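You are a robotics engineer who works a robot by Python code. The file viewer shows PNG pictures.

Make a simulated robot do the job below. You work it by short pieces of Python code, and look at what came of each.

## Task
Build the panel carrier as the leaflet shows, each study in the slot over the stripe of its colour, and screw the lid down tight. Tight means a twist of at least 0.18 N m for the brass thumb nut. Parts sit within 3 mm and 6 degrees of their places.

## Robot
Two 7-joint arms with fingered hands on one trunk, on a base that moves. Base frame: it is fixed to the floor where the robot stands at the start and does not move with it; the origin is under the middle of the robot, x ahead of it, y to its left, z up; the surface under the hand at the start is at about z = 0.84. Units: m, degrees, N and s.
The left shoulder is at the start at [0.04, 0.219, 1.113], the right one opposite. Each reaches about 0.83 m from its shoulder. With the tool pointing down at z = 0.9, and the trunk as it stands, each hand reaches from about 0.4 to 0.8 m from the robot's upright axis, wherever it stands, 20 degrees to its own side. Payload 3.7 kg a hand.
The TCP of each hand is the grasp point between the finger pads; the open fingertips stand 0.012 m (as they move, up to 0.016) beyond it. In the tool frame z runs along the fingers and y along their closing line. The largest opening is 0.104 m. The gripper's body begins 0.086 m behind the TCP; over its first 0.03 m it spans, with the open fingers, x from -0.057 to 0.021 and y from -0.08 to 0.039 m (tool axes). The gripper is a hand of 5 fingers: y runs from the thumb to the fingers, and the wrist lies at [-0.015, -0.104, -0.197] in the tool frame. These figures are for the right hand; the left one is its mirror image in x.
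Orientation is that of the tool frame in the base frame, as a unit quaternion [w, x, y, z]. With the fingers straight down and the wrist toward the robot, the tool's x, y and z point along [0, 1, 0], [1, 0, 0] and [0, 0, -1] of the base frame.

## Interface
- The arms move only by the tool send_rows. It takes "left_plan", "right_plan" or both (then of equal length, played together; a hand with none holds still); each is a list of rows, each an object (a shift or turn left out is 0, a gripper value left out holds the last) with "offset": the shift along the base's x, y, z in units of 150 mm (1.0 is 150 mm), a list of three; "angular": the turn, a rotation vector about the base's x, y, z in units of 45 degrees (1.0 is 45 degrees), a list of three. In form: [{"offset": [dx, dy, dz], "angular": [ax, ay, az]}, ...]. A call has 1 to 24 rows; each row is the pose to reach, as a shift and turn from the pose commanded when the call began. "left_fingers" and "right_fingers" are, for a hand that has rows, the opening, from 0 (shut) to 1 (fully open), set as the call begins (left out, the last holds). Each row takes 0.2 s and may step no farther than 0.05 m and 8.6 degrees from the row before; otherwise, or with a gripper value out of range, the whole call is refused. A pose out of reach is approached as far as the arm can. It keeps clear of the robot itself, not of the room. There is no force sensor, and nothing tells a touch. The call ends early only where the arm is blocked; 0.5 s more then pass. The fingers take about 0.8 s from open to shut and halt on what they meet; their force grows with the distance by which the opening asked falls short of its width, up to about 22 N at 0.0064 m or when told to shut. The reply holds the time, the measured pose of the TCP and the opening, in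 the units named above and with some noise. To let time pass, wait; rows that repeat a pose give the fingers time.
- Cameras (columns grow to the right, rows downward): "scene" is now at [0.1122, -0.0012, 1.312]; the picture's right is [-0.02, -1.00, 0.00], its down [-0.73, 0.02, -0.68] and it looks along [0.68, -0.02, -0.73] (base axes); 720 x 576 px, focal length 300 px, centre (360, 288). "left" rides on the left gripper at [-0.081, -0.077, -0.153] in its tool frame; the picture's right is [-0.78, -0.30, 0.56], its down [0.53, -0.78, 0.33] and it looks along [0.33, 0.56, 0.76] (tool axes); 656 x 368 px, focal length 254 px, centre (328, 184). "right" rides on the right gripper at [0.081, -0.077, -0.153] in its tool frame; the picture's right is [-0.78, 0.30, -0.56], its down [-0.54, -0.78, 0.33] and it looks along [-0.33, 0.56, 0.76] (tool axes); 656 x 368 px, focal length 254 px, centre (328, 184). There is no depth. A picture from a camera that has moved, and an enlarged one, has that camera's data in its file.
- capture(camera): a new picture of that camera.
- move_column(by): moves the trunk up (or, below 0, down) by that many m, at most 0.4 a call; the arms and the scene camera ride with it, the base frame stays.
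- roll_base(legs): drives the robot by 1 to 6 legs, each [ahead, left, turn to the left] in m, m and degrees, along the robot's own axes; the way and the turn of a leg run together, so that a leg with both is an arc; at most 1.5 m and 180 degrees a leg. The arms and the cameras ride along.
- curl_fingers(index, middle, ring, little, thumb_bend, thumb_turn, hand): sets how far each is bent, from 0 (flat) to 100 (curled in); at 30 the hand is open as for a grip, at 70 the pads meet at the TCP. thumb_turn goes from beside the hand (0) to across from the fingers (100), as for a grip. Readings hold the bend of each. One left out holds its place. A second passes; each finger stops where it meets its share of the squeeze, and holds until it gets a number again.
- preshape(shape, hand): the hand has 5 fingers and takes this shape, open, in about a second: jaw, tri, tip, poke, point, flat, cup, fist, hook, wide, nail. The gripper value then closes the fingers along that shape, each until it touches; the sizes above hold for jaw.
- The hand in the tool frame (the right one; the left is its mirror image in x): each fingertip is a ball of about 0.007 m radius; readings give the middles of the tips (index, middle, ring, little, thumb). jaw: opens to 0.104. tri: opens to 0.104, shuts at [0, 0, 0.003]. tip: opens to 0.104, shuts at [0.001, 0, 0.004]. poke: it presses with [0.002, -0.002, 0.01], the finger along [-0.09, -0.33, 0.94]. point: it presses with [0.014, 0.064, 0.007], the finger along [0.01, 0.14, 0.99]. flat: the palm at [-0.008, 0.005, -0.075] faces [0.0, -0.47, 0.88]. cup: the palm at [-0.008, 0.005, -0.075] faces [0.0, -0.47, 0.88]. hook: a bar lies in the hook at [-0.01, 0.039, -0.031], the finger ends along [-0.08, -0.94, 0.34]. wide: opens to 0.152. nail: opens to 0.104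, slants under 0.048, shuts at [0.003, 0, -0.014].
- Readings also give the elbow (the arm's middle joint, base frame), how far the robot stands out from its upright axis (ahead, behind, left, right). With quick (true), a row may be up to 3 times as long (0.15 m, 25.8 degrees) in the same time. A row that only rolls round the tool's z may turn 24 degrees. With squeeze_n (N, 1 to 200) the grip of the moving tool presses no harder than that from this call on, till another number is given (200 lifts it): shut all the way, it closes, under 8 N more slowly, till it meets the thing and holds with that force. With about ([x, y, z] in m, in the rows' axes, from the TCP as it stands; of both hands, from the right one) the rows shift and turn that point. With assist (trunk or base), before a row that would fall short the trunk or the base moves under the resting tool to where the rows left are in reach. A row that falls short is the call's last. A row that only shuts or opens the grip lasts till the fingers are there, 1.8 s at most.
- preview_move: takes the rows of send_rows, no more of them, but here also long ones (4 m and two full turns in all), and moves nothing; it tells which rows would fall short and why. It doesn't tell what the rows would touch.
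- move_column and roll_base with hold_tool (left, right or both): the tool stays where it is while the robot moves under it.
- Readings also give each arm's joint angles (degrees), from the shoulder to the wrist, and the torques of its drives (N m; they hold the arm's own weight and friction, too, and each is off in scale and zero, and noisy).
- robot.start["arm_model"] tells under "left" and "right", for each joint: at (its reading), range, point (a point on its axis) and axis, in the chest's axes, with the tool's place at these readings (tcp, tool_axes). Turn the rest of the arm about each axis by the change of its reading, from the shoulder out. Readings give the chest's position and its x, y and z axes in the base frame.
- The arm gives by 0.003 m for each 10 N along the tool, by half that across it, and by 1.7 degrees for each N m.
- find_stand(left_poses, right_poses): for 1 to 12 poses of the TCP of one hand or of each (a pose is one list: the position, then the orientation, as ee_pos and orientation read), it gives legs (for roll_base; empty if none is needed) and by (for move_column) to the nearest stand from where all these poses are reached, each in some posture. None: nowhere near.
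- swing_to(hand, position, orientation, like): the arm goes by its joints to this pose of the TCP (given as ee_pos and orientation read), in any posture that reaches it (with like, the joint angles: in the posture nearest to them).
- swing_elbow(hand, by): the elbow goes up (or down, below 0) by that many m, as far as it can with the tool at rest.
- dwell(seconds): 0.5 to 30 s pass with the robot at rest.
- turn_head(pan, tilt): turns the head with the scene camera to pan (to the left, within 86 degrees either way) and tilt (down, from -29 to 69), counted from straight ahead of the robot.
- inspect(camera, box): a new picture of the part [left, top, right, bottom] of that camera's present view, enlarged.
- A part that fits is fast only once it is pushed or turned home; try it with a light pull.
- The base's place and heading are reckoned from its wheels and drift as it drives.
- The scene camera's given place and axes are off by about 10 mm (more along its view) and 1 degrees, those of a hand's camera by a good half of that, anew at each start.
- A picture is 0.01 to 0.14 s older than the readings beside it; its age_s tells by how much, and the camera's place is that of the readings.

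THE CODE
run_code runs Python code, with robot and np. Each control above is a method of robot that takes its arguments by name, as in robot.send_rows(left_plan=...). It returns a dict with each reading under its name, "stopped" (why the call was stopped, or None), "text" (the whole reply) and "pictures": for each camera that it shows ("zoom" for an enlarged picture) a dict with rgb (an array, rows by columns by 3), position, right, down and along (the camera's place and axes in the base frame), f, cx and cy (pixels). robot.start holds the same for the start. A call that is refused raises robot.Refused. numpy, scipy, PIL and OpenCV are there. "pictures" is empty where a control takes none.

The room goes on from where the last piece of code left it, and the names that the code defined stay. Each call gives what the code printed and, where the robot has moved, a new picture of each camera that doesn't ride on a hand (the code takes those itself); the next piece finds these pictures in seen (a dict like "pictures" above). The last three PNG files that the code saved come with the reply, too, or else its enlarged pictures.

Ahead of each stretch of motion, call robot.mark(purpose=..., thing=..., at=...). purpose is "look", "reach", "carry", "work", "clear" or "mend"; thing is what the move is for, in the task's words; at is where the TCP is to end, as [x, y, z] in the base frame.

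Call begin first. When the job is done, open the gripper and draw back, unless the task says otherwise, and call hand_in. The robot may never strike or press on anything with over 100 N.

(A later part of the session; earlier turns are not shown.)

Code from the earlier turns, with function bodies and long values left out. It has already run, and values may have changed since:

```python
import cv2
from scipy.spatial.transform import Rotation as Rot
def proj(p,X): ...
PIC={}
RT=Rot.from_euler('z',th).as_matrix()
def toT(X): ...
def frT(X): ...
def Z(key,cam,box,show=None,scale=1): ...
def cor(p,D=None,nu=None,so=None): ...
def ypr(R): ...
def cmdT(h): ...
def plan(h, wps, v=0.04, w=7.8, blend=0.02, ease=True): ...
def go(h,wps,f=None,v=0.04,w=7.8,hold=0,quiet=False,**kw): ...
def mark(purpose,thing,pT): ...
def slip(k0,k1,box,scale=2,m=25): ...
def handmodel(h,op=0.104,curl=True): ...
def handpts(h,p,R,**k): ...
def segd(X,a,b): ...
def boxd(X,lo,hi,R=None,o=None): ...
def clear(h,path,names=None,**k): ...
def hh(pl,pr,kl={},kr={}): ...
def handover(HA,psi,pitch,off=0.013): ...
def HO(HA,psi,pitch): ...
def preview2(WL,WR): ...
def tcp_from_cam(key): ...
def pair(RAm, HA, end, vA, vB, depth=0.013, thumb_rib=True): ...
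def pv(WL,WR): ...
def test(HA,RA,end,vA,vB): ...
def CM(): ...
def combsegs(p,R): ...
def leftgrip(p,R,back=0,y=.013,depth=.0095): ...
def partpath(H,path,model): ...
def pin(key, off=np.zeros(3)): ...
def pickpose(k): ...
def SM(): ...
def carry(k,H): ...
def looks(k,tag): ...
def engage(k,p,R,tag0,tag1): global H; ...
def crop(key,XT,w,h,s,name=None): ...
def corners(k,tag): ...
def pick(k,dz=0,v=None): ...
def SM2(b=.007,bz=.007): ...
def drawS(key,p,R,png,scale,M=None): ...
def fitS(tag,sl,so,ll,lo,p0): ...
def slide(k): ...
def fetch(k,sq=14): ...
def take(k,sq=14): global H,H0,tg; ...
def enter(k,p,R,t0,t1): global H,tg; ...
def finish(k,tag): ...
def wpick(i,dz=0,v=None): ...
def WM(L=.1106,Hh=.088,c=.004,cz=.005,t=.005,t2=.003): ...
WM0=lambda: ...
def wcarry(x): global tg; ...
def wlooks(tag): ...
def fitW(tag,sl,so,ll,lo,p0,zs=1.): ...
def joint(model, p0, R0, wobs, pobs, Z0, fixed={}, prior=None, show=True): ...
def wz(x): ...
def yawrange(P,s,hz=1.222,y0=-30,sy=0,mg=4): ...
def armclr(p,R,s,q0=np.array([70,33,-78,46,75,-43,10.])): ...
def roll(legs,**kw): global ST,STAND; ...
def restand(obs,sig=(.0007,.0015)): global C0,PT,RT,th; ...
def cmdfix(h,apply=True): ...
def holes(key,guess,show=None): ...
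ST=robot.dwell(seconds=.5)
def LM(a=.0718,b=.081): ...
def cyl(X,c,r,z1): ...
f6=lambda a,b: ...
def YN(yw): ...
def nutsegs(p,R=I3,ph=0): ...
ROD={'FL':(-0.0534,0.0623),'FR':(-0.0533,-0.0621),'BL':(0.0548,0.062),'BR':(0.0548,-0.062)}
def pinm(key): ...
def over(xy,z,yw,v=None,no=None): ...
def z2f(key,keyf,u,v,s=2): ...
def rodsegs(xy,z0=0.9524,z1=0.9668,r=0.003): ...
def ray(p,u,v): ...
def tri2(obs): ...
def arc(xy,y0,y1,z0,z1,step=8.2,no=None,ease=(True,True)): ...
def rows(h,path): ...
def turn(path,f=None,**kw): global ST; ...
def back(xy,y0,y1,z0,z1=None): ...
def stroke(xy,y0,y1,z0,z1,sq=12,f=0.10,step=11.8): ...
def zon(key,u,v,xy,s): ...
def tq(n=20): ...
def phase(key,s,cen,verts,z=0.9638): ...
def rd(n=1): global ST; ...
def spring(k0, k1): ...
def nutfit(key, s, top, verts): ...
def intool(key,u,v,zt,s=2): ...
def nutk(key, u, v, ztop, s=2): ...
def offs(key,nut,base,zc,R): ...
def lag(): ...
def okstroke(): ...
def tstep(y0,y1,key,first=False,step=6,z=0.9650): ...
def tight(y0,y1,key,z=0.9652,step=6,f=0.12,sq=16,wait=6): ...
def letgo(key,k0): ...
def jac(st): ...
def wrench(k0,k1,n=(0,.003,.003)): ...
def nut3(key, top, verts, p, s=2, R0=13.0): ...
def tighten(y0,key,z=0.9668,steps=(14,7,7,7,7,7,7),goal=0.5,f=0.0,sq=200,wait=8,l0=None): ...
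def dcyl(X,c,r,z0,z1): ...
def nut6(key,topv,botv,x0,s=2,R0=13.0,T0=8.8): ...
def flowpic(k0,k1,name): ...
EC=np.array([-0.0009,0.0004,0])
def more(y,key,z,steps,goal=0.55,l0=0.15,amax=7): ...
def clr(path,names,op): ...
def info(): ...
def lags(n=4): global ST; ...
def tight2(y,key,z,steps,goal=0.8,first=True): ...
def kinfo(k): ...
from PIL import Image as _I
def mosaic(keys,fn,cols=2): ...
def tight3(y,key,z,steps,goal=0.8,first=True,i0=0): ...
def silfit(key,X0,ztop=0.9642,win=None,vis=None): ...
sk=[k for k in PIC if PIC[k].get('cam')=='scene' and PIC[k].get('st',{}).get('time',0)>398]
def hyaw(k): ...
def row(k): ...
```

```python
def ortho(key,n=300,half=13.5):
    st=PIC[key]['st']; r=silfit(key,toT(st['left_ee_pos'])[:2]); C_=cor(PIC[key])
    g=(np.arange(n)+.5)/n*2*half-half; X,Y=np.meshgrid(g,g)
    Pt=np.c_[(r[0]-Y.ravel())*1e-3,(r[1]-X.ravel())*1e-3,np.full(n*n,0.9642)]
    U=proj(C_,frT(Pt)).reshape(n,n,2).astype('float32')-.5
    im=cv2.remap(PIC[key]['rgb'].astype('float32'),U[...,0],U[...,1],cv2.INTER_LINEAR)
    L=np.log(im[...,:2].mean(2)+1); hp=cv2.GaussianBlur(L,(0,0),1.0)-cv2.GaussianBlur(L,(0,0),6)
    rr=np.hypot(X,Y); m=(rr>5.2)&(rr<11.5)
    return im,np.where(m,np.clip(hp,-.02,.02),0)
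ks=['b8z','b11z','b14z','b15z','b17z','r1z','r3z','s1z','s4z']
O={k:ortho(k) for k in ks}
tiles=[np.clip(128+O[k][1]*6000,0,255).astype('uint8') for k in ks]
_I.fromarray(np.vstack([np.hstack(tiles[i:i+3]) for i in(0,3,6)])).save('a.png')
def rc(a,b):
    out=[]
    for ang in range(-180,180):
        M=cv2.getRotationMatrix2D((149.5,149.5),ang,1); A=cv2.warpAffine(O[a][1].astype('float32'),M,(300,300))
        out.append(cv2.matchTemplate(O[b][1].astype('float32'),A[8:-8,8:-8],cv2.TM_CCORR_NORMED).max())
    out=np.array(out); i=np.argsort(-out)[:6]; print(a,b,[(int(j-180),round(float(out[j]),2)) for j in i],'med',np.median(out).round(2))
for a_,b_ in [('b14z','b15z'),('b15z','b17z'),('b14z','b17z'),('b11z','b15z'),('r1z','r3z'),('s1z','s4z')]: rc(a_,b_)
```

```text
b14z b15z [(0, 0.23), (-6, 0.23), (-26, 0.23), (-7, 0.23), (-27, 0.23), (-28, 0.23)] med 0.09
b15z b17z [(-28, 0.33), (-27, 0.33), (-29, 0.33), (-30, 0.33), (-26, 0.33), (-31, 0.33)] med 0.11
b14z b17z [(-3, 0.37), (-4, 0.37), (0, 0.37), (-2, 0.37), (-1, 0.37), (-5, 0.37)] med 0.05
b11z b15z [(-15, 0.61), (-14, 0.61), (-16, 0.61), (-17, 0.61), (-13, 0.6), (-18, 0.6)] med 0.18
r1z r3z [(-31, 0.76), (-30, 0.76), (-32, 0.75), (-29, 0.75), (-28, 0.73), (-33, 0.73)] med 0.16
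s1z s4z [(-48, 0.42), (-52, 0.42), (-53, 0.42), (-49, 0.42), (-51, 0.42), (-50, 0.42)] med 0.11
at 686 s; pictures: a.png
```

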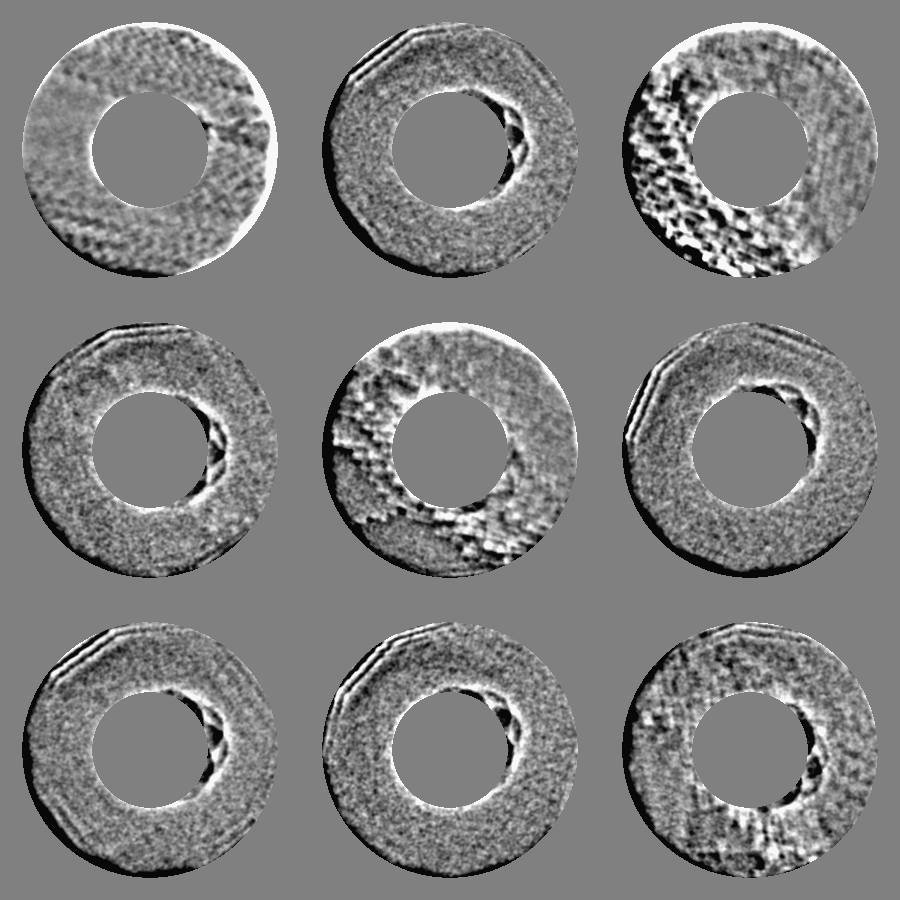

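```python
def grain(key):
    im,_=ortho(key,n=400); L=np.log(im[...,:2].mean(2)+1); hp=cv2.GaussianBlur(L,(0,0),.8)-cv2.GaussianBlur(L,(0,0),7)
    g=(np.arange(400)+.5)/400*27-13.5; X,Y=np.meshgrid(g,g); rr=np.hypot(X,Y); m=cv2.GaussianBlur(((rr>5.5)&(rr<10.8)).astype('float32'),(0,0),5)
    F=np.abs(np.fft.fftshift(np.fft.fft2(hp*m)))[140:260,140:260]
    F=cv2.resize(F,(400,400),interpolation=cv2.INTER_CUBIC); F=np.clip(F/np.percentile(F,99.8)*255,0,255)
    return np.vstack([np.clip(128+hp*3000,0,255),F]).astype('uint8')
_I.fromarray(np.hstack([grain(k) for k in('b10z','b14z','b17z')])).save('a.png')
```

```text
at 686 s; pictures: a.png
```

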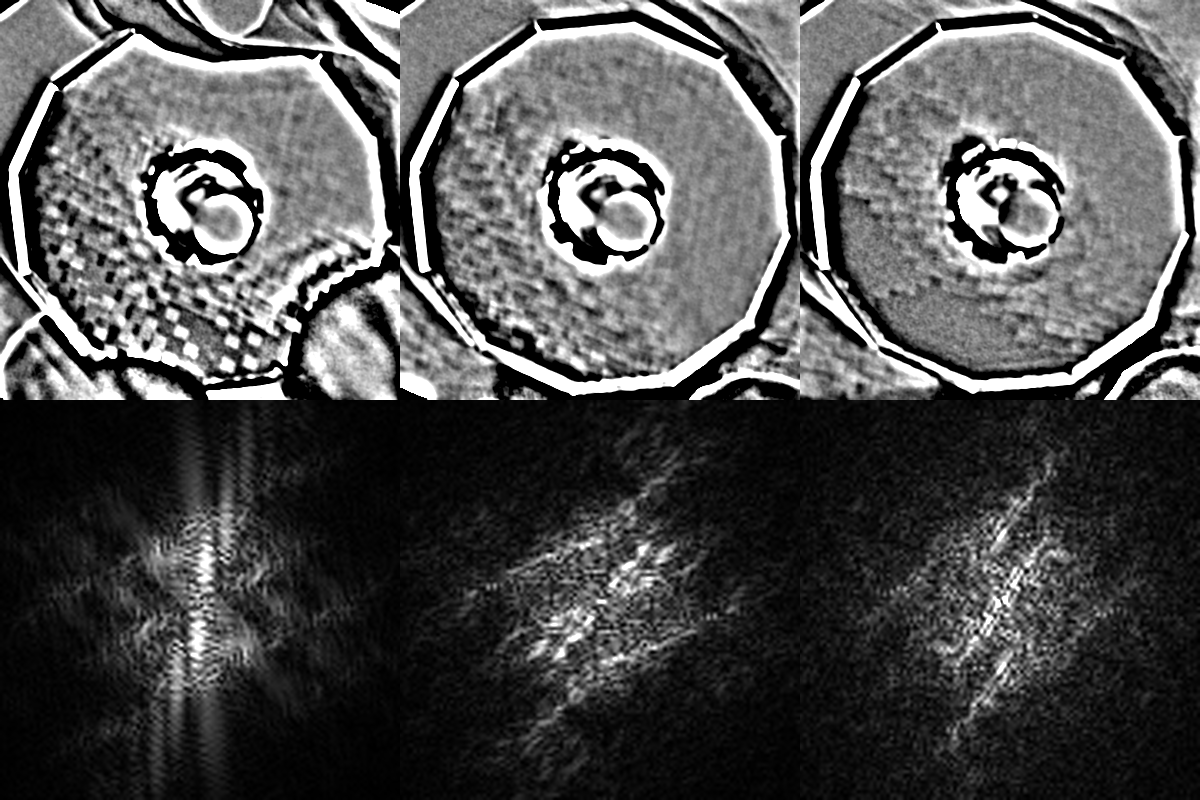

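```python
no2=np.array([0.0003,0.003,0.0015])+EC
RBL=np.array([0.0514,0.0628])
c,_=cmdT('left')
W=[((c[0],c[1],0.991),YN(-148),0.014),((-0.03,0.068,1.0),YN(-140)),((0.03,0.068,1.0),YN(-119)),over(RBL,0.991,-111,0.03,no=no2),over(RBL,0.9666,-111,0.011,no=no2)]
path=plan('left',W,v=0.03); print(len(path),pv(W,None))
for p in path: print(toT(p[0]).round(3), ypr(RT.T@p[1]).round(0), clr([p],['box','mrod','tops','knob','mnuts','mann'],0.042))
mark('reach','brass thumb nut',W[-1][0])
go('left',W,v=0.03)
Z('u1z','left',[295,200,365,245],'a.png',2); Z('u1f','left',[0,0,656,368]); row('u1z')
```

```text
10 every row is in reach
[-0.053  0.064  0.974] [-148.   -1.    0.] {'box': 8, 'mrod': 151, 'tops': 3, 'knob': 33, 'mnuts': 3, 'mann': 81}
[-0.053  0.064  0.987] [-148.   -1.    0.] {'box': 21, 'mrod': 160, 'tops': 11, 'knob': 44, 'mnuts': 13, 'mann': 87}
[-0.037  0.067  0.997] [-143.   -1.   -0.] {'box': 31, 'mrod': 154, 'tops': 17, 'knob': 45, 'mnuts': 20, 'mann': 89}
[-0.016  0.068  1.   ] [-135.   -1.    0.] {'box': 34, 'mrod': 141, 'tops': 20, 'knob': 30, 'mnuts': 24, 'mann': 88}
[0.006 0.068 1.   ] [-128.   -1.    0.] {'box': 35, 'mrod': 128, 'tops': 30, 'knob': 22, 'mnuts': 31, 'mann': 86}
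[0.027 0.068 1.   ] [-120.   -1.    0.] {'box': 35, 'mrod': 114, 'tops': 24, 'knob': 28, 'mnuts': 27, 'mann': 85}
[0.049 0.066 0.993] [-112.   -1.    0.] {'box': 28, 'mrod': 97, 'tops': 16, 'knob': 34, 'mnuts': 19, 'mann': 80}
[0.053 0.066 0.983] [-111.   -1.    0.] {'box': 18, 'mrod': 88, 'tops': 8, 'knob': 34, 'mnuts': 9, 'mann': 74}
[0.053 0.066 0.972] [-111.   -1.    0.] {'box': 7, 'mrod': 82, 'tops': 4, 'knob': 31, 'mnuts': 3, 'mann': 68}
[0.053 0.066 0.967] [-111.   -1.    0.] {'box': 2, 'mrod': 79, 'tops': 4, 'knob': 30, 'mnuts': 2, 'mann': 66}
left T [0.055  0.0683 0.9659] ypr [-111.    -1.2   -0.4] err mm [ 1.8  2.5 -0.7] deg [ 0.18  0.36 -0.03] open 0.0416 q [91.3, 40.9, -102.8, 70.4, 134.0, -76.8, -90.5] t 688.2
u1z 688.2 yaw -111.02 phase 20.8 inhand 11.8 R 12.59 res 1.2 op 0.0416 [-0.23, 0.83, -0.12, 0.07]
at 688 s; pictures: scene, a.png
```

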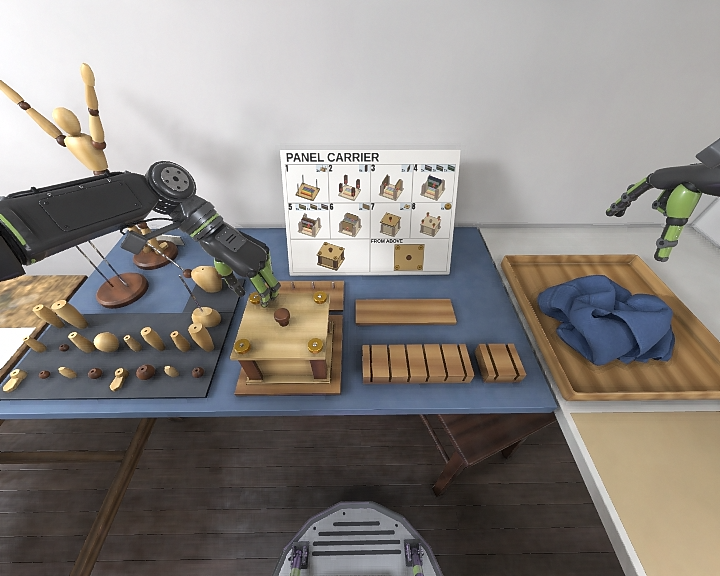

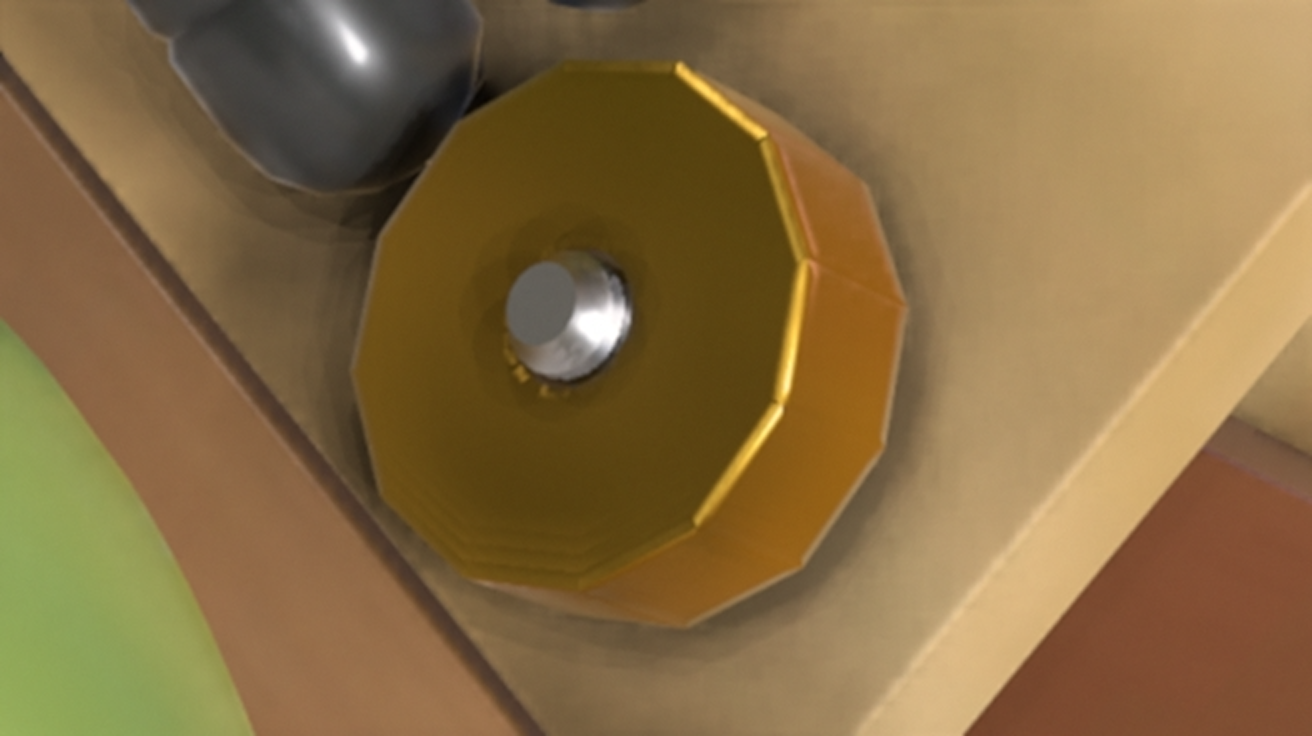

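```python
Vu=[(681,61),(771,131),(812,261),(787,405),(700,528),(582,588),(465,578),(382,496),(353,372),(378,238),(456,124),(564,61)]
print(nutfit('u1z',2,(540,303),Vu)); x_=nut3('u1z',None,Vu,0)
c,Rc=cmdT('left'); k=(c+Rc@(x_[:3]*1e-3+EC)); print('cmd',k)
RK=(k[:2]*0.65+RBL*0.35); zg=float(np.clip(k[2]+0.0013,0.9658,0.967)); print(RK,zg)
def tight4(y,key,z,steps,goal=0.7,first=True,i0=0,hmax=22.0):
    keys=[]
    for i,d in enumerate(steps):
        P=arc(RK,y,y-d,z,z,step=4.1,no=no2,ease=(False,False))
        if len(P)<2: P=arc(RK,y,y-d,z,z,step=d/2+.01,no=no2,ease=(False,False))
        if first and i==0:
            w=over(RK,z,y,no=no2); turn([(frT(w[0]),RT@w[1])]*7+P+[P[-1]],f=0.0,squeeze_n=200)
        else: turn(P+[P[-1]])
        y-=d
        t=np.array(ST['left_fingertips'])*1000; l,e=lag(); a=t[0,1]-t[1,1]; gap=(t[0,1]+t[1,1])/2-t[4,1]
        kk=key+'_%d'%(i+i0); Z(kk+'z','left',[295,200,365,245]); keys.append(kk+'z')
        r=silfit(kk+'z',RK); ih=(r[2]-hyaw(kk+'z'))%30
        print('   yaw',y,'lag %.2f'%l,'asym %.1f gap %.1f thumb x %.1f'%(a,gap,t[4,0]),'PHASE %.1f inhand %.1f'%(r[2],ih),'tq',ST['left_joint torques'],ST['left_bend'])
        if l>=goal or abs(a)>7 or gap<26 or ih>=hmax or ih<8 or (t[4,0]>-0.6 and ih>19): break
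    Z(key+'f','left',[0,0,656,368])
    return y,keys
mark('work','brass thumb nut',over(RK,zg,-125,no=no2)[0])
y,keys=tight4(-111,'u2',zg,(7,4,4,4))
mosaic((keys*4)[:4],'a.png')
```

```text
out 2.76 mm phase 20.6 R 13.18 rms 0.08
u1z tool xyz [-0.56  4.98  0.07] phase 20.6 rms 0.08 cmd-ish z 0.9659 bend [54.0, 54.0, 95.0, 96.0, 54.0, 100.0]
cmd [0.0499 0.0613 0.9666]
[0.0504 0.0618] 0.967
left T [0.0531 0.0651 0.9661] ypr [-117.6   -1.2   -0.6] err mm [ 0.5  0.5 -0.9] deg [0.25 0.5  0.41] open 0.0179 q [90.7, 38.4, -102.7, 67.4, 134.1, -81.2, -96.0] t 690.5
   yaw -118 lag 0.41 asym 1.7 gap 30.9 thumb x -1.6 PHASE 21.2 inhand 18.8 tq [13.68, 0.76, 5.35, -1.03, 0.69, -0.22, 0.12] [62.0, 64.0, 100.0, 100.0, 64.0, 100.0]
left T [0.0532 0.0653 0.9658] ypr [-121.7   -1.4   -0.3] err mm [ 0.5  0.9 -1.2] deg [-0.05  0.34  0.26] open 0.0171 q [90.3, 37.0, -102.0, 65.3, 133.7, -84.1, -99.7] t 691.3
   yaw -122 lag 0.26 asym 1.1 gap 30.1 thumb x -2.2 PHASE 21.2 inhand 23.0 tq [13.43, 0.82, 4.85, -0.1, 0.9, -0.92, 0.09] [62.0, 64.0, 100.0, 100.0, 64.0, 100.0]
at 691 s; pictures: scene, a.png
```

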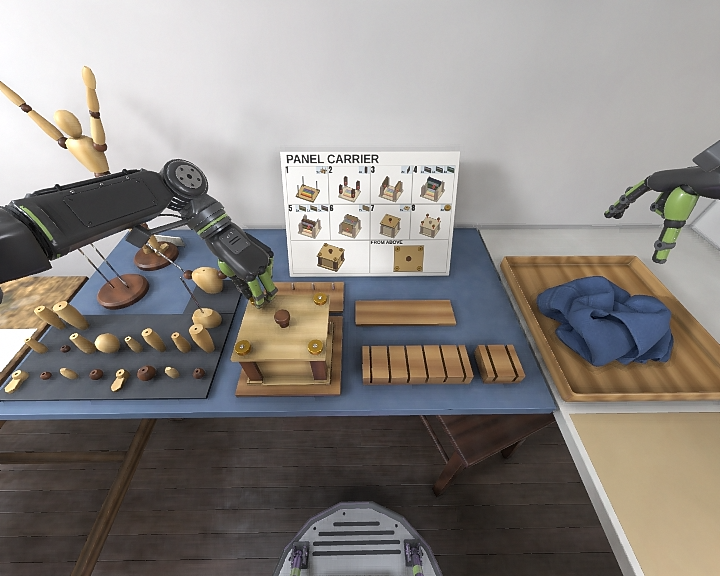

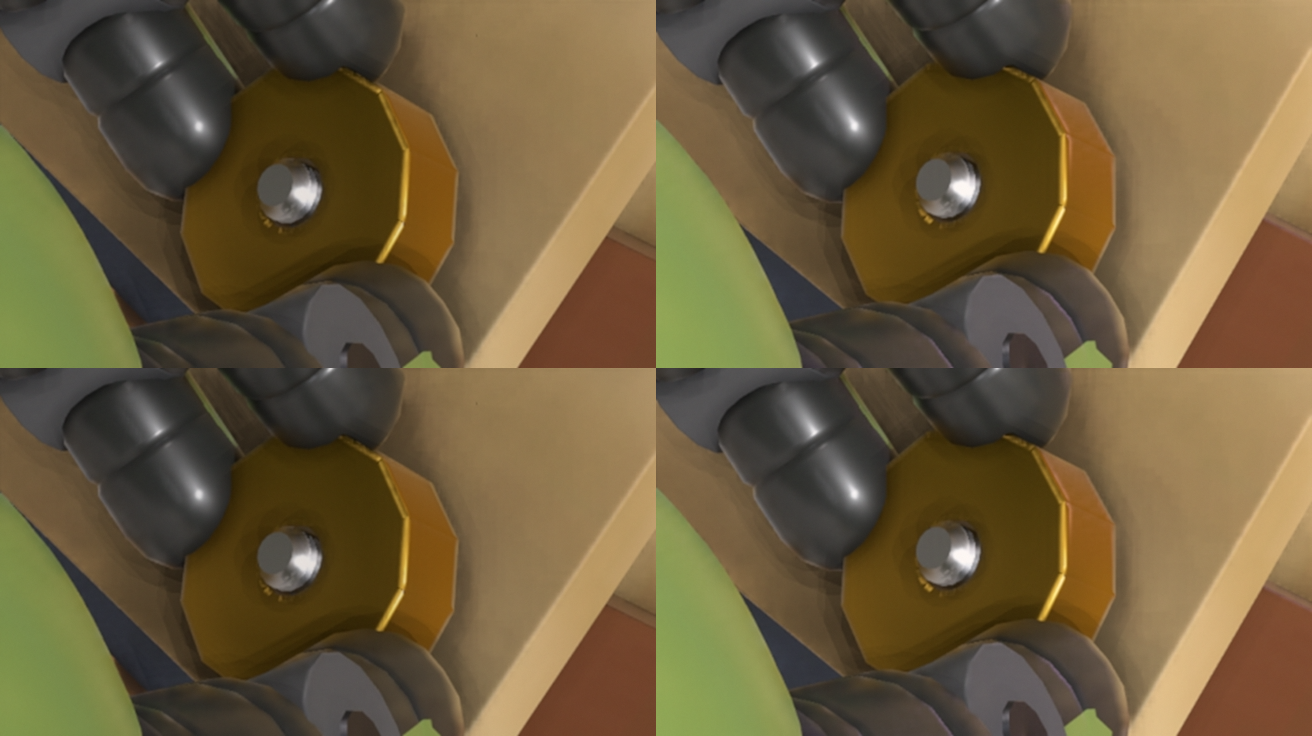

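```python
def tight5(y,key,z,steps,goal=0.65,first=False,i0=0,txmax=-0.7):
    keys=[]
    for i,d in enumerate(steps):
        P=arc(RK,y,y-d,z,z,step=min(4.1,d/2+.01),no=no2,ease=(False,False))
        if first and i==0:
            w=over(RK,z,y,no=no2); turn([(frT(w[0]),RT@w[1])]*7+P+[P[-1]],f=0.0,squeeze_n=200)
        else: turn(P+[P[-1]])
        y-=d
        t=np.array(ST['left_fingertips'])*1000; l,e=lag(); a=t[0,1]-t[1,1]; gap=(t[0,1]+t[1,1])/2-t[4,1]
        kk=key+'_%d'%(i+i0); Z(kk+'z','left',[295,200,365,245]); keys.append(kk+'z')
        r=silfit(kk+'z',RK); ih=(r[2]-hyaw(kk+'z'))%30
        print('   yaw',y,'lag %.2f'%l,'asym %.1f gap %.1f thumb x %.1f'%(a,gap,t[4,0]),'PHASE %.1f inhand %.1f'%(r[2],ih),'tq',ST['left_joint torques'],ST['left_bend'])
        if l>=goal or abs(a)>6.5 or gap<27 or t[4,0]>txmax: break
    Z(key+'f','left',[0,0,656,368])
    return y,keys
y,keys=tight5(y,'u2',zg,(4,4,4),i0=2)
mosaic((keys*4)[:4],'a.png')
```

```text
left T [0.0535 0.0648 0.9658] ypr [-125.6   -1.4   -0.6] err mm [ 0.6  0.6 -1.2] deg [0.19 0.57 0.43] open 0.0169 q [90.1, 35.4, -101.8, 63.5, 133.2, -86.9, -102.4] t 692.0
   yaw -126 lag 0.43 asym 1.5 gap 28.6 thumb x -2.2 PHASE 20.8 inhand 26.4 tq [13.71, 1.26, 5.23, 0.44, 1.15, -1.22, 0.08] [62.0, 64.0, 100.0, 100.0, 64.0, 100.0]
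left T [0.0547 0.0637 0.9658] ypr [-129.4   -1.3   -0.8] err mm [ 1.7 -0.4 -1.2] deg [0.39 0.68 0.57] open 0.0155 q [89.8, 33.7, -101.5, 61.3, 132.5, -89.8, -105.6] t 693.0
   yaw -130 lag 0.57 asym 1.5 gap 28.8 thumb x -2.9 PHASE 19.0 inhand 28.4 tq [14.26, 0.97, 5.21, 0.35, 1.31, -1.36, 0.07] [62.0, 65.0, 100.0, 100.0, 64.0, 100.0]
left T [0.055  0.0634 0.9658] ypr [-133.3   -1.4   -0.5] err mm [ 1.7 -0.5 -1.2] deg [0.17 0.49 0.7 ] open 0.0154 q [89.5, 32.2, -101.1, 59.4, 131.9, -92.5, -109.0] t 693.7
   yaw -134 lag 0.70 asym 2.2 gap 29.9 thumb x -1.6 PHASE 14.4 inhand 27.7 tq [14.88, 0.73, 4.91, 0.07, 1.21, -1.61, -0.05] [62.0, 65.0, 100.0, 100.0, 64.0, 100.0]
at 694 s; pictures: scene, a.png
```

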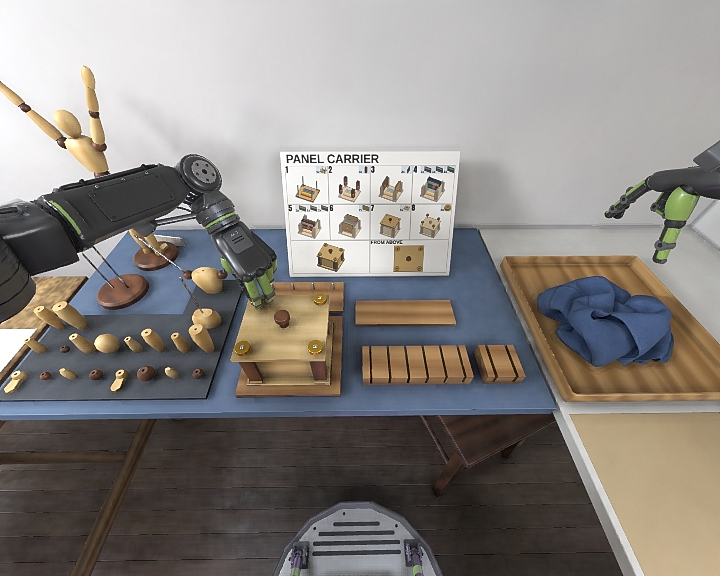

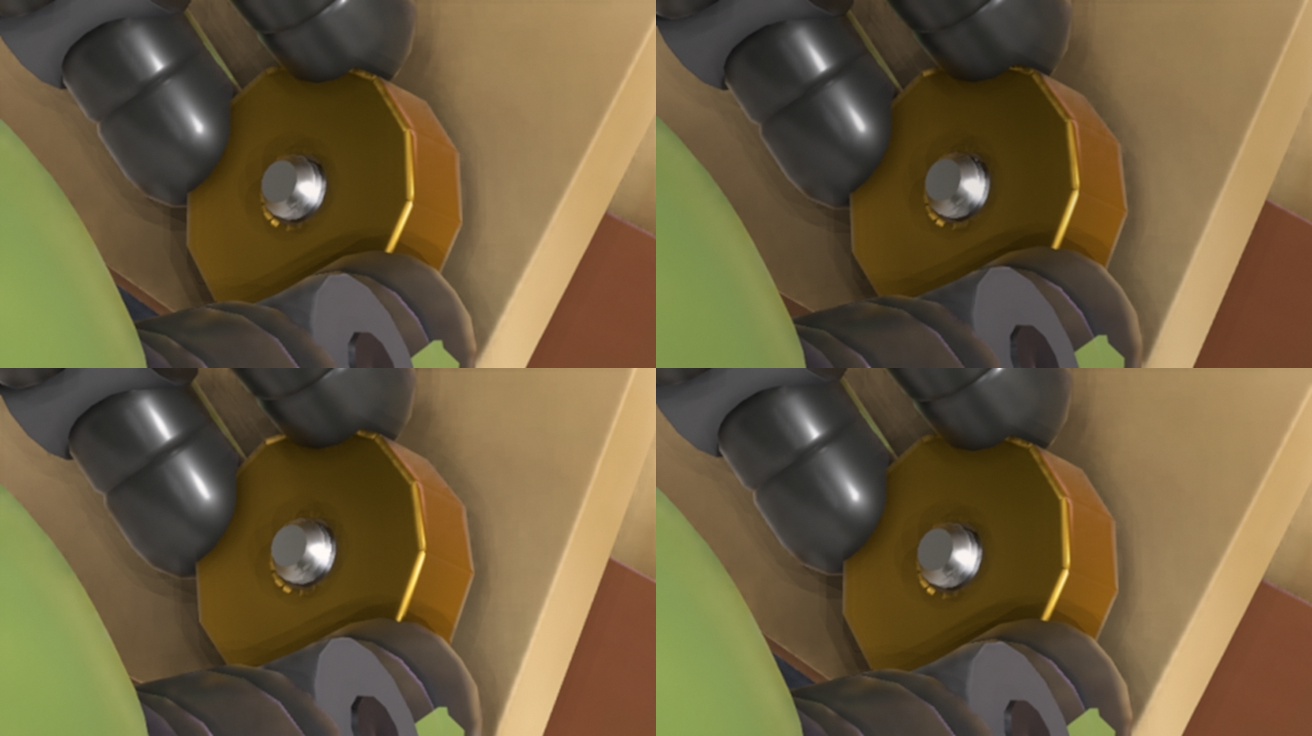

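```python
letgo('u3','u2'); print(lag()); wrench('u2f','u3f'); row('u3z')
RBR=np.array([0.0504,0.0618])+np.array([0.0001,-0.124]); print(RBR)
c,_=cmdT('left')
W=[((c[0],c[1],0.991),YN(-134),0.014),((0.056,0.04,1.0),YN(-127)),((0.056,-0.035,1.0),YN(-104)),over(RBR,0.991,-96,0.03,no=no2),over(RBR,0.9666,-96,0.011,no=no2)]
path=plan('left',W,v=0.03); print(len(path),pv(W,None))
for p in path: print(toT(p[0]).round(3), ypr(RT.T@p[1]).round(0), clr([p],['box','mrod','tops','knob','mnuts','leaf'],0.042))
```

```text
left T [0.0526 0.0638 0.9669] ypr [-133.9   -1.4   -0.7] err mm [-0.6 -0.  -0.1] deg [0.38 0.63 0.09] open 0.0389 q [89.5, 32.0, -101.1, 59.1, 131.9, -92.9, -109.4] t 695.2
   tq [14.02, 1.57, 4.92, -0.53, 0.85, -0.39, 0.04]
190 rot deg [ 0.044  0.108 -1.048] cam shift [1.56 0.27 0.82] med res 0.19 => twist 0.617
(np.float64(0.09024878657439749), array([-0.6238, -0.0302, -0.1   ]))
u2f dtau [ 0.86 -0.84 -0.01  0.6   0.36 -1.22 -0.09] F [-2.6  2.1 -3.2] M [ 0.02 -0.06  0.34] sd [1.25 1.02 1.2  0.14 0.14 0.11] res [-0.3  1.   0.6  0.7  0.2  0.5 -0.1  0.1 -0.4]
u3z 695.2 yaw -133.89 phase 18.0 inhand 1.9 R 12.99 res 0.56 op 0.0389 [-0.53, 0.85, -0.39, 0.04]
[ 0.0505 -0.0622]
10 every row is in reach
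[0.053 0.064 0.974] [-134.   -1.   -0.] {'box': 8, 'mrod': 75, 'tops': 5, 'knob': 32, 'mnuts': 5, 'leaf': 202}
[0.053 0.064 0.988] [-134.   -1.   -0.] {'box': 22, 'mrod': 81, 'tops': 12, 'knob': 36, 'mnuts': 14, 'leaf': 209}
[0.055 0.044 0.998] [-128.   -1.   -0.] {'box': 32, 'mrod': 90, 'tops': 19, 'knob': 26, 'mnuts': 22, 'leaf': 212}
[0.056 0.019 1.   ] [-121.   -1.    0.] {'box': 34, 'mrod': 104, 'tops': 22, 'knob': 21, 'mnuts': 25, 'leaf': 214}
[ 0.056 -0.006  1.   ] [-113.   -1.    0.] {'box': 34, 'mrod': 121, 'tops': 23, 'knob': 31, 'mnuts': 26, 'leaf': 216}
[ 0.056 -0.03   1.   ] [-105.   -1.    0.] {'box': 34, 'mrod': 135, 'tops': 20, 'knob': 46, 'mnuts': 23, 'leaf': 213}
[ 0.052 -0.054  0.993] [-98.  -1.   0.] {'box': 27, 'mrod': 148, 'tops': 14, 'knob': 43, 'mnuts': 17, 'leaf': 211}
[ 0.051 -0.059  0.983] [-96.  -1.   0.] {'box': 17, 'mrod': 147, 'tops': 9, 'knob': 43, 'mnuts': 10, 'leaf': 206}
[ 0.051 -0.059  0.972] [-96.  -1.   0.] {'box': 6, 'mrod': 141, 'tops': 5, 'knob': 41, 'mnuts': 4, 'leaf': 200}
[ 0.051 -0.059  0.967] [-96.  -1.   0.] {'box': 1, 'mrod': 138, 'tops': 5, 'knob': 39, 'mnuts': 4, 'leaf': 198}
at 695 s; pictures: scene, b.png
```

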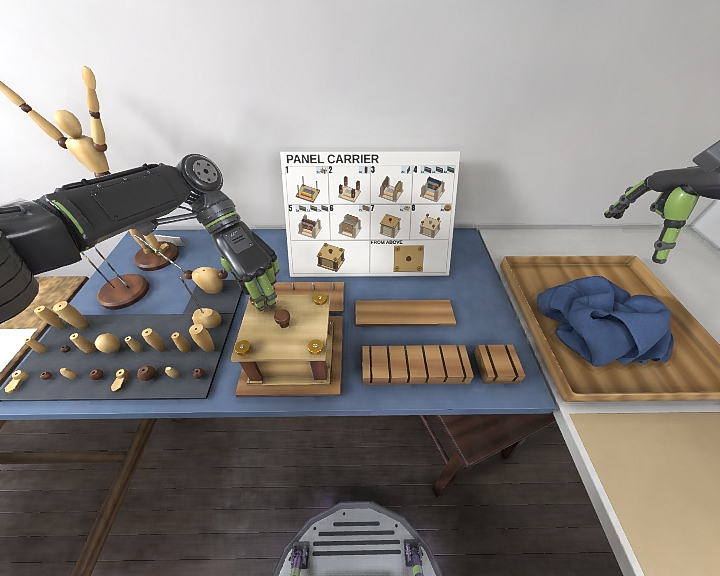

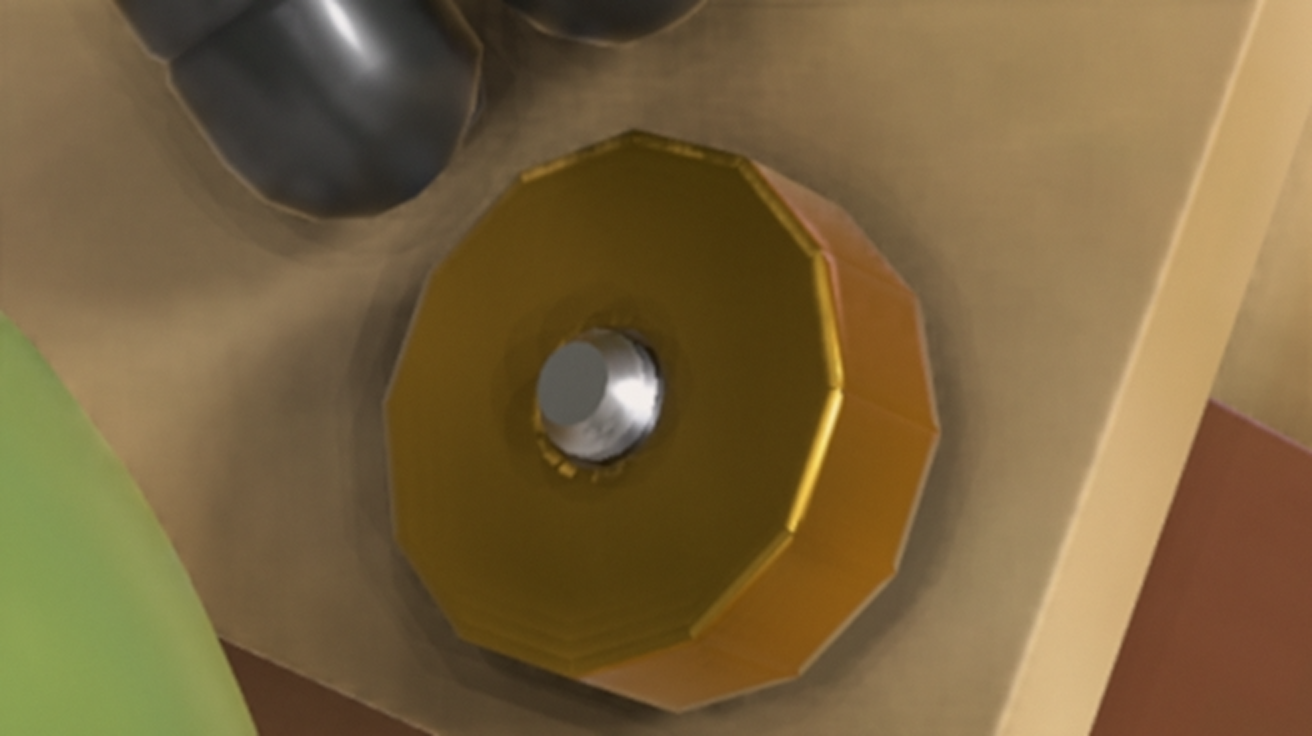

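```python
RBR=np.array([0.0507,-0.0612])
W=[((c[0],c[1],0.991),YN(-134),0.014),((0.056,0.04,1.0),YN(-128)),((0.056,-0.035,1.0),YN(-108)),over(RBR,0.991,-102,0.03,no=no2),over(RBR,0.9666,-102,0.011,no=no2)]
mark('reach','brass thumb nut',W[-1][0])
go('left',W,v=0.03,f=0.40)
Z('v1z','left',[295,200,365,245],'a.png',2); Z('v1f','left',[0,0,656,368]); row('v1z')
```

```text
left T [ 0.0515 -0.0591  0.9655] ypr [-102.1   -1.4   -0.6] err mm [-0.5 -1.2 -1.1] deg [-0.03  0.63 -0.09] open 0.0418 q [93.7, 30.6, -105.6, 77.5, 133.1, -59.7, -70.1] t 697.6
v1z 697.6 yaw -102.08 phase 29.83 inhand 11.9 R 12.84 res 0.71 op 0.0418 [-0.4, 0.69, 0.38, 0.15]
at 698 s; pictures: scene, a.png
```

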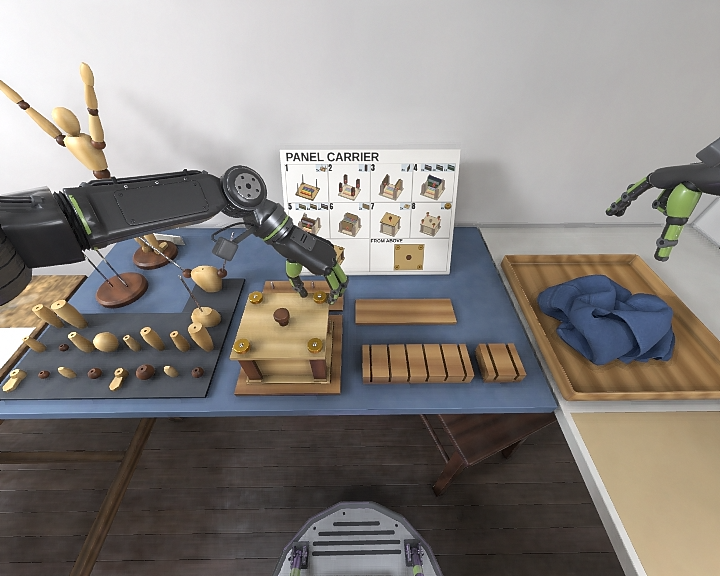

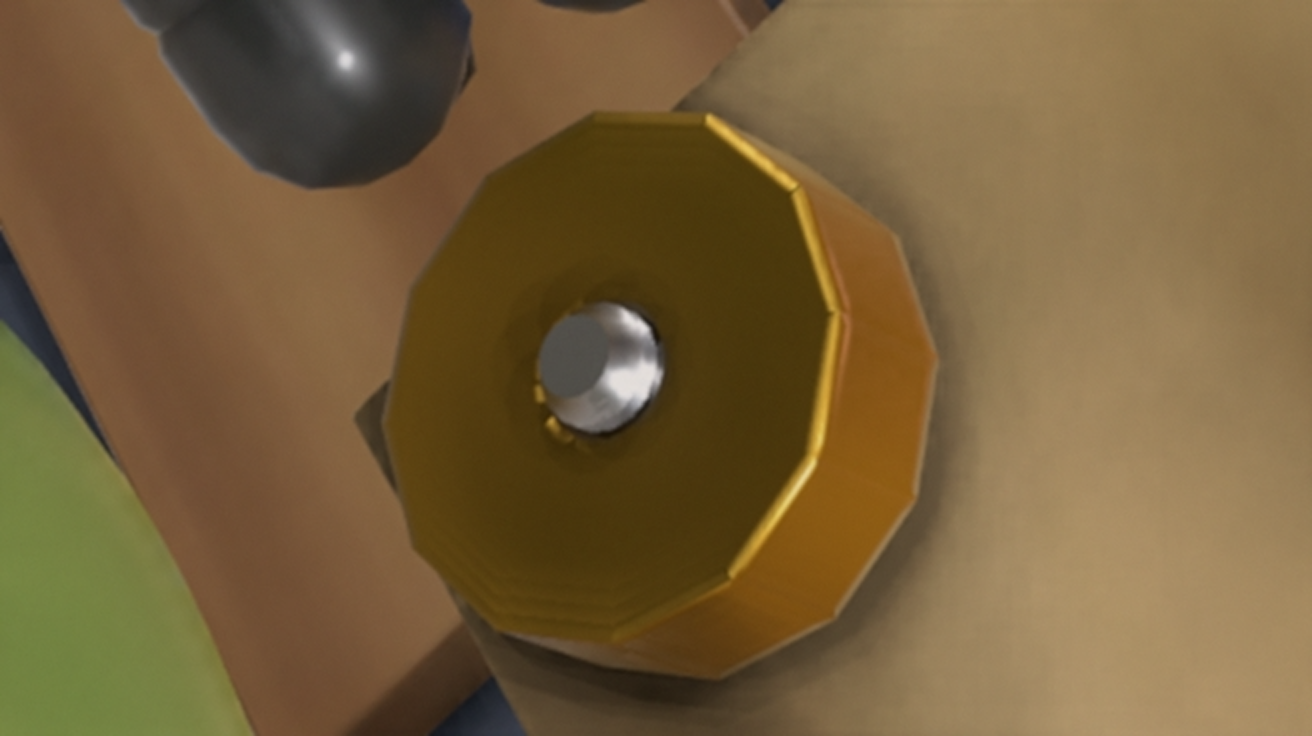

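```python
Vv=[(710,114),(802,184),(842,314),(818,458),(734,583),(616,641),(498,630),(414,548),(384,424),(411,291),(488,176),(594,113)]
print(nutfit('v1z',2,(573,355),Vv)); x_=nut3('v1z',None,Vv,0)
c,Rc=cmdT('left'); k=(c+Rc@(x_[:3]*1e-3+EC)); print('cmd',k)
RK=(k[:2]*0.65+RBR*0.35); zg=float(np.clip(k[2]+0.0013,0.9658,0.967)); print(RK,zg)
mark('work','brass thumb nut',over(RK,zg,-130,no=no2)[0])
y,keys=tight5(-102,'v2',zg,(12,6,5,4,4,4),goal=0.66,first=True)
mosaic((keys*4)[-4:],'a.png')
```

```text
out 2.72 mm phase 30.0 R 13.05 rms 0.07
v1z tool xyz [0.12 3.15 2.65] phase 30.0 rms 0.06 cmd-ish z 0.9655 bend [54.0, 54.0, 95.0, 96.0, 55.0, 100.0]
cmd [ 0.0505 -0.0613  0.964 ]
[ 0.0506 -0.0613] 0.9658
left T [ 0.0537 -0.0601  0.9654] ypr [-114.    -1.3   -0.6] err mm [ 1.2 -1.7 -0.4] deg [ 0.14  0.59 -0.02] open 0.0179 q [91.3, 26.6, -102.5, 70.0, 134.0, -70.1, -81.6] t 701.2
   yaw -114 lag -0.02 asym -1.3 gap 30.8 thumb x -4.1 PHASE 29.9 inhand 23.9 tq [13.33, 0.83, 5.36, 0.04, 1.06, -1.01, 0.05] [62.0, 63.0, 100.0, 100.0, 64.0, 100.0]
left T [ 0.0539 -0.0601  0.9654] ypr [-119.4   -1.5   -0.6] err mm [ 1.1 -1.5 -0.4] deg [0.08 0.68 0.57] open 0.018 q [90.4, 24.4, -101.4, 66.2, 134.1, -75.0, -86.8] t 702.1
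   yaw -120 lag 0.57 asym -0.6 gap 29.6 thumb x -3.9 PHASE 29.2 inhand 28.6 tq [14.62, 1.02, 5.1, -0.13, 0.8, -0.48, 0.04] [62.0, 63.0, 100.0, 100.0, 64.0, 100.0]
left T [ 0.0538 -0.0601  0.9652] ypr [-124.4   -1.4   -0.5] err mm [ 0.8 -1.3 -0.6] deg [0.14 0.48 0.58] open 0.018 q [90.2, 22.3, -101.9, 63.0, 134.7, -78.4, -91.9] t 703.0
   yaw -125 lag 0.58 asym -0.8 gap 29.7 thumb x -3.9 PHASE 26.6 inhand 1.0 tq [14.1, 0.77, 4.79, -0.72, 0.5, -0.36, -0.05] [62.0, 63.0, 100.0, 100.0, 64.0, 100.0]
left T [ 0.0537 -0.0599  0.9654] ypr [-128.6   -1.3   -0.3] err mm [ 0.6 -0.9 -0.4] deg [0.08 0.33 0.4 ] open 0.018 q [89.9, 20.8, -101.3, 60.8, 134.3, -81.6, -95.3] t 703.8
   yaw -129 lag 0.40 asym -0.8 gap 29.7 thumb x -3.9 PHASE 22.8 inhand 1.3 tq [14.97, 1.97, 4.78, -0.77, 0.21, -0.32, -0.18] [62.0, 63.0, 100.0, 100.0, 64.0, 100.0]
left T [ 0.0537 -0.0597  0.9654] ypr [-132.5   -1.2   -0.3] err mm [ 0.4 -0.5 -0.4] deg [0.16 0.25 0.54] open 0.0179 q [89.5, 19.1, -100.9, 58.1, 133.9, -85.0, -98.8] t 704.6
   yaw -133 lag 0.54 asym -1.5 gap 30.9 thumb x -3.2 PHASE 18.7 inhand 1.2 tq [15.16, 1.4, 4.7, -0.57, 0.41, 0.05, -0.1] [62.0, 63.0, 100.0, 100.0, 65.0, 100.0]
left T [ 0.0541 -0.0597  0.9653] ypr [-136.3   -1.2   -0.5] err mm [ 0.6 -0.3 -0.5] deg [0.36 0.35 0.73] open 0.0187 q [89.2, 17.1, -100.7, 55.2, 133.3, -88.2, -102.1] t 705.4
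   yaw -137 lag 0.73 asym -0.4 gap 29.9 thumb x -1.3 PHASE 15.7 inhand 2.0 tq [15.91, 0.6, 5.18, -0.54, 0.46, 0.95, -0.26] [62.0, 62.0, 100.0, 100.0, 64.0, 100.0]
at 705 s; pictures: scene, a.png
```

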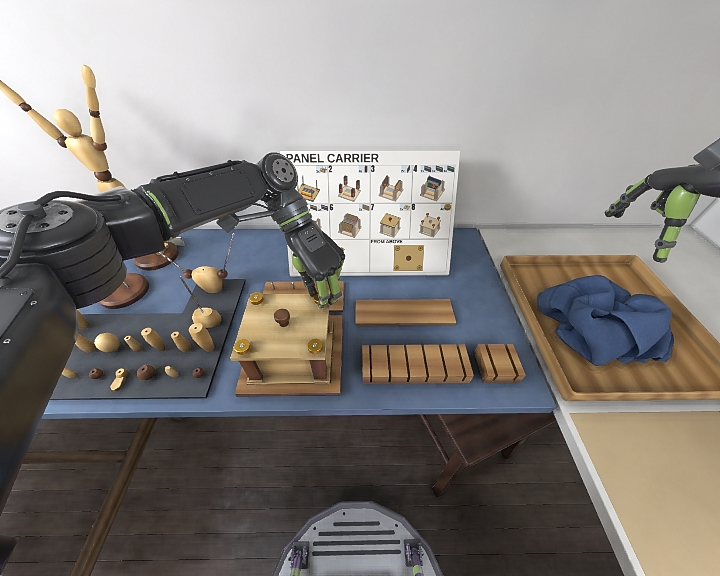

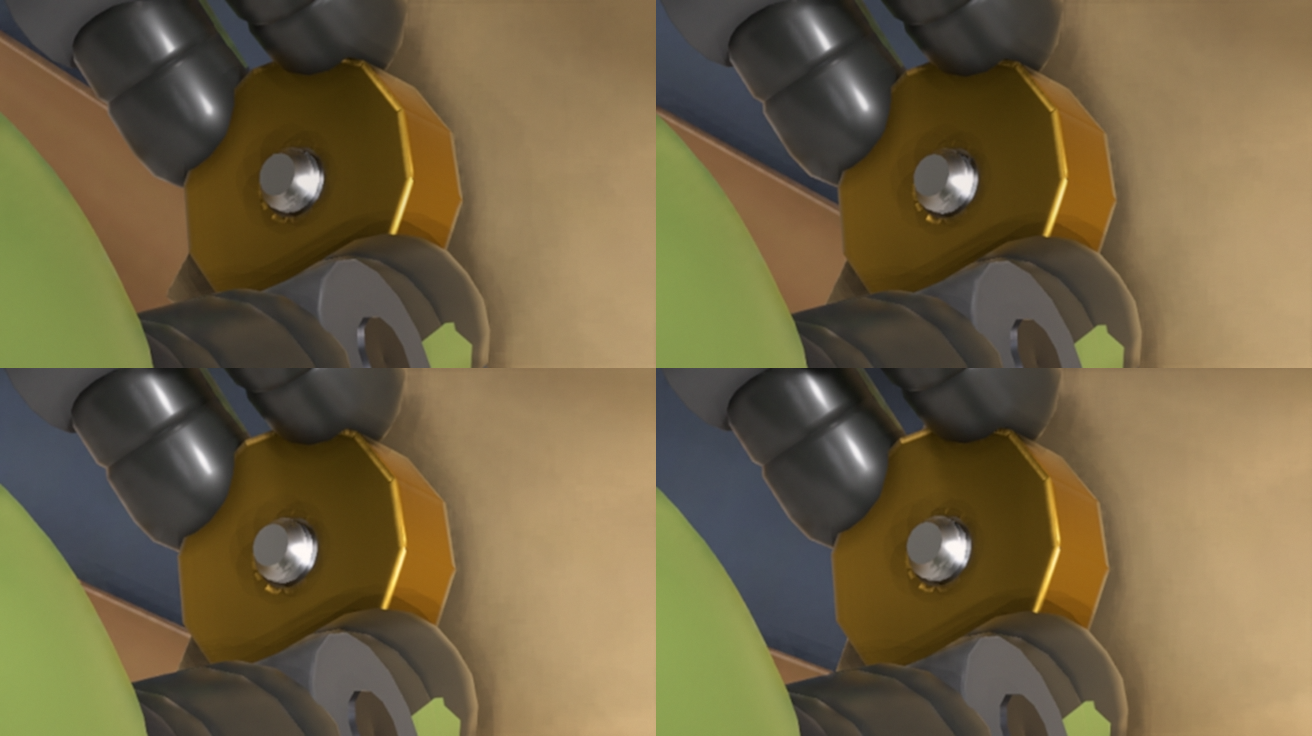

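```python
letgo('v3','v2'); print(lag()); wrench('v2f','v3f'); row('v3z')
Z('v3s','scene',[200,270,380,414],'c.png',1.5)
for nm in('FL','FR','BL'): print(nm,silfit('v3s',ROD[nm]))
```

```text
left T [ 0.0546 -0.0606  0.9643] ypr [-136.7   -1.1   -0.3] err mm [ 1.1 -1.2 -1.5] deg [0.24 0.15 0.26] open 0.0369 q [89.2, 17.0, -100.7, 55.3, 133.1, -88.2, -102.6] t 706.7
   tq [14.55, 1.08, 4.51, -0.7, 0.89, -0.29, 0.13]
196 rot deg [ 0.046 -0.522 -0.839] cam shift [ 1.34 -0.97 -0.83] med res 0.32 => twist 0.493
(np.float64(0.2594076768894156), array([ 1.0953, -1.2424, -1.5   ]))
v2f dtau [ 1.36 -0.48  0.67  0.16 -0.43  1.24 -0.39] F [ 4.9 -1.6  0.3] M [0.06 0.01 0.25] sd [1.32 0.91 1.18 0.14 0.14 0.11] res [-0.5 -0.4  0.2 -1.4  0.6 -0.7 -0.1  0.4  0. ]
v3z 706.7 yaw -136.73 phase 16.39 inhand 3.1 R 12.93 res 0.46 op 0.0369 [-0.7, 0.89, -0.29, 0.13]
FL [-55.28  63.23   5.47  12.25  10.11   0.48]
FR [-55.56 -60.92  21.44  12.32   9.7    0.26]
BL [52.66 63.06 16.05 12.19  8.9   0.26]
at 707 s; pictures: scene, b.png, c.png
```

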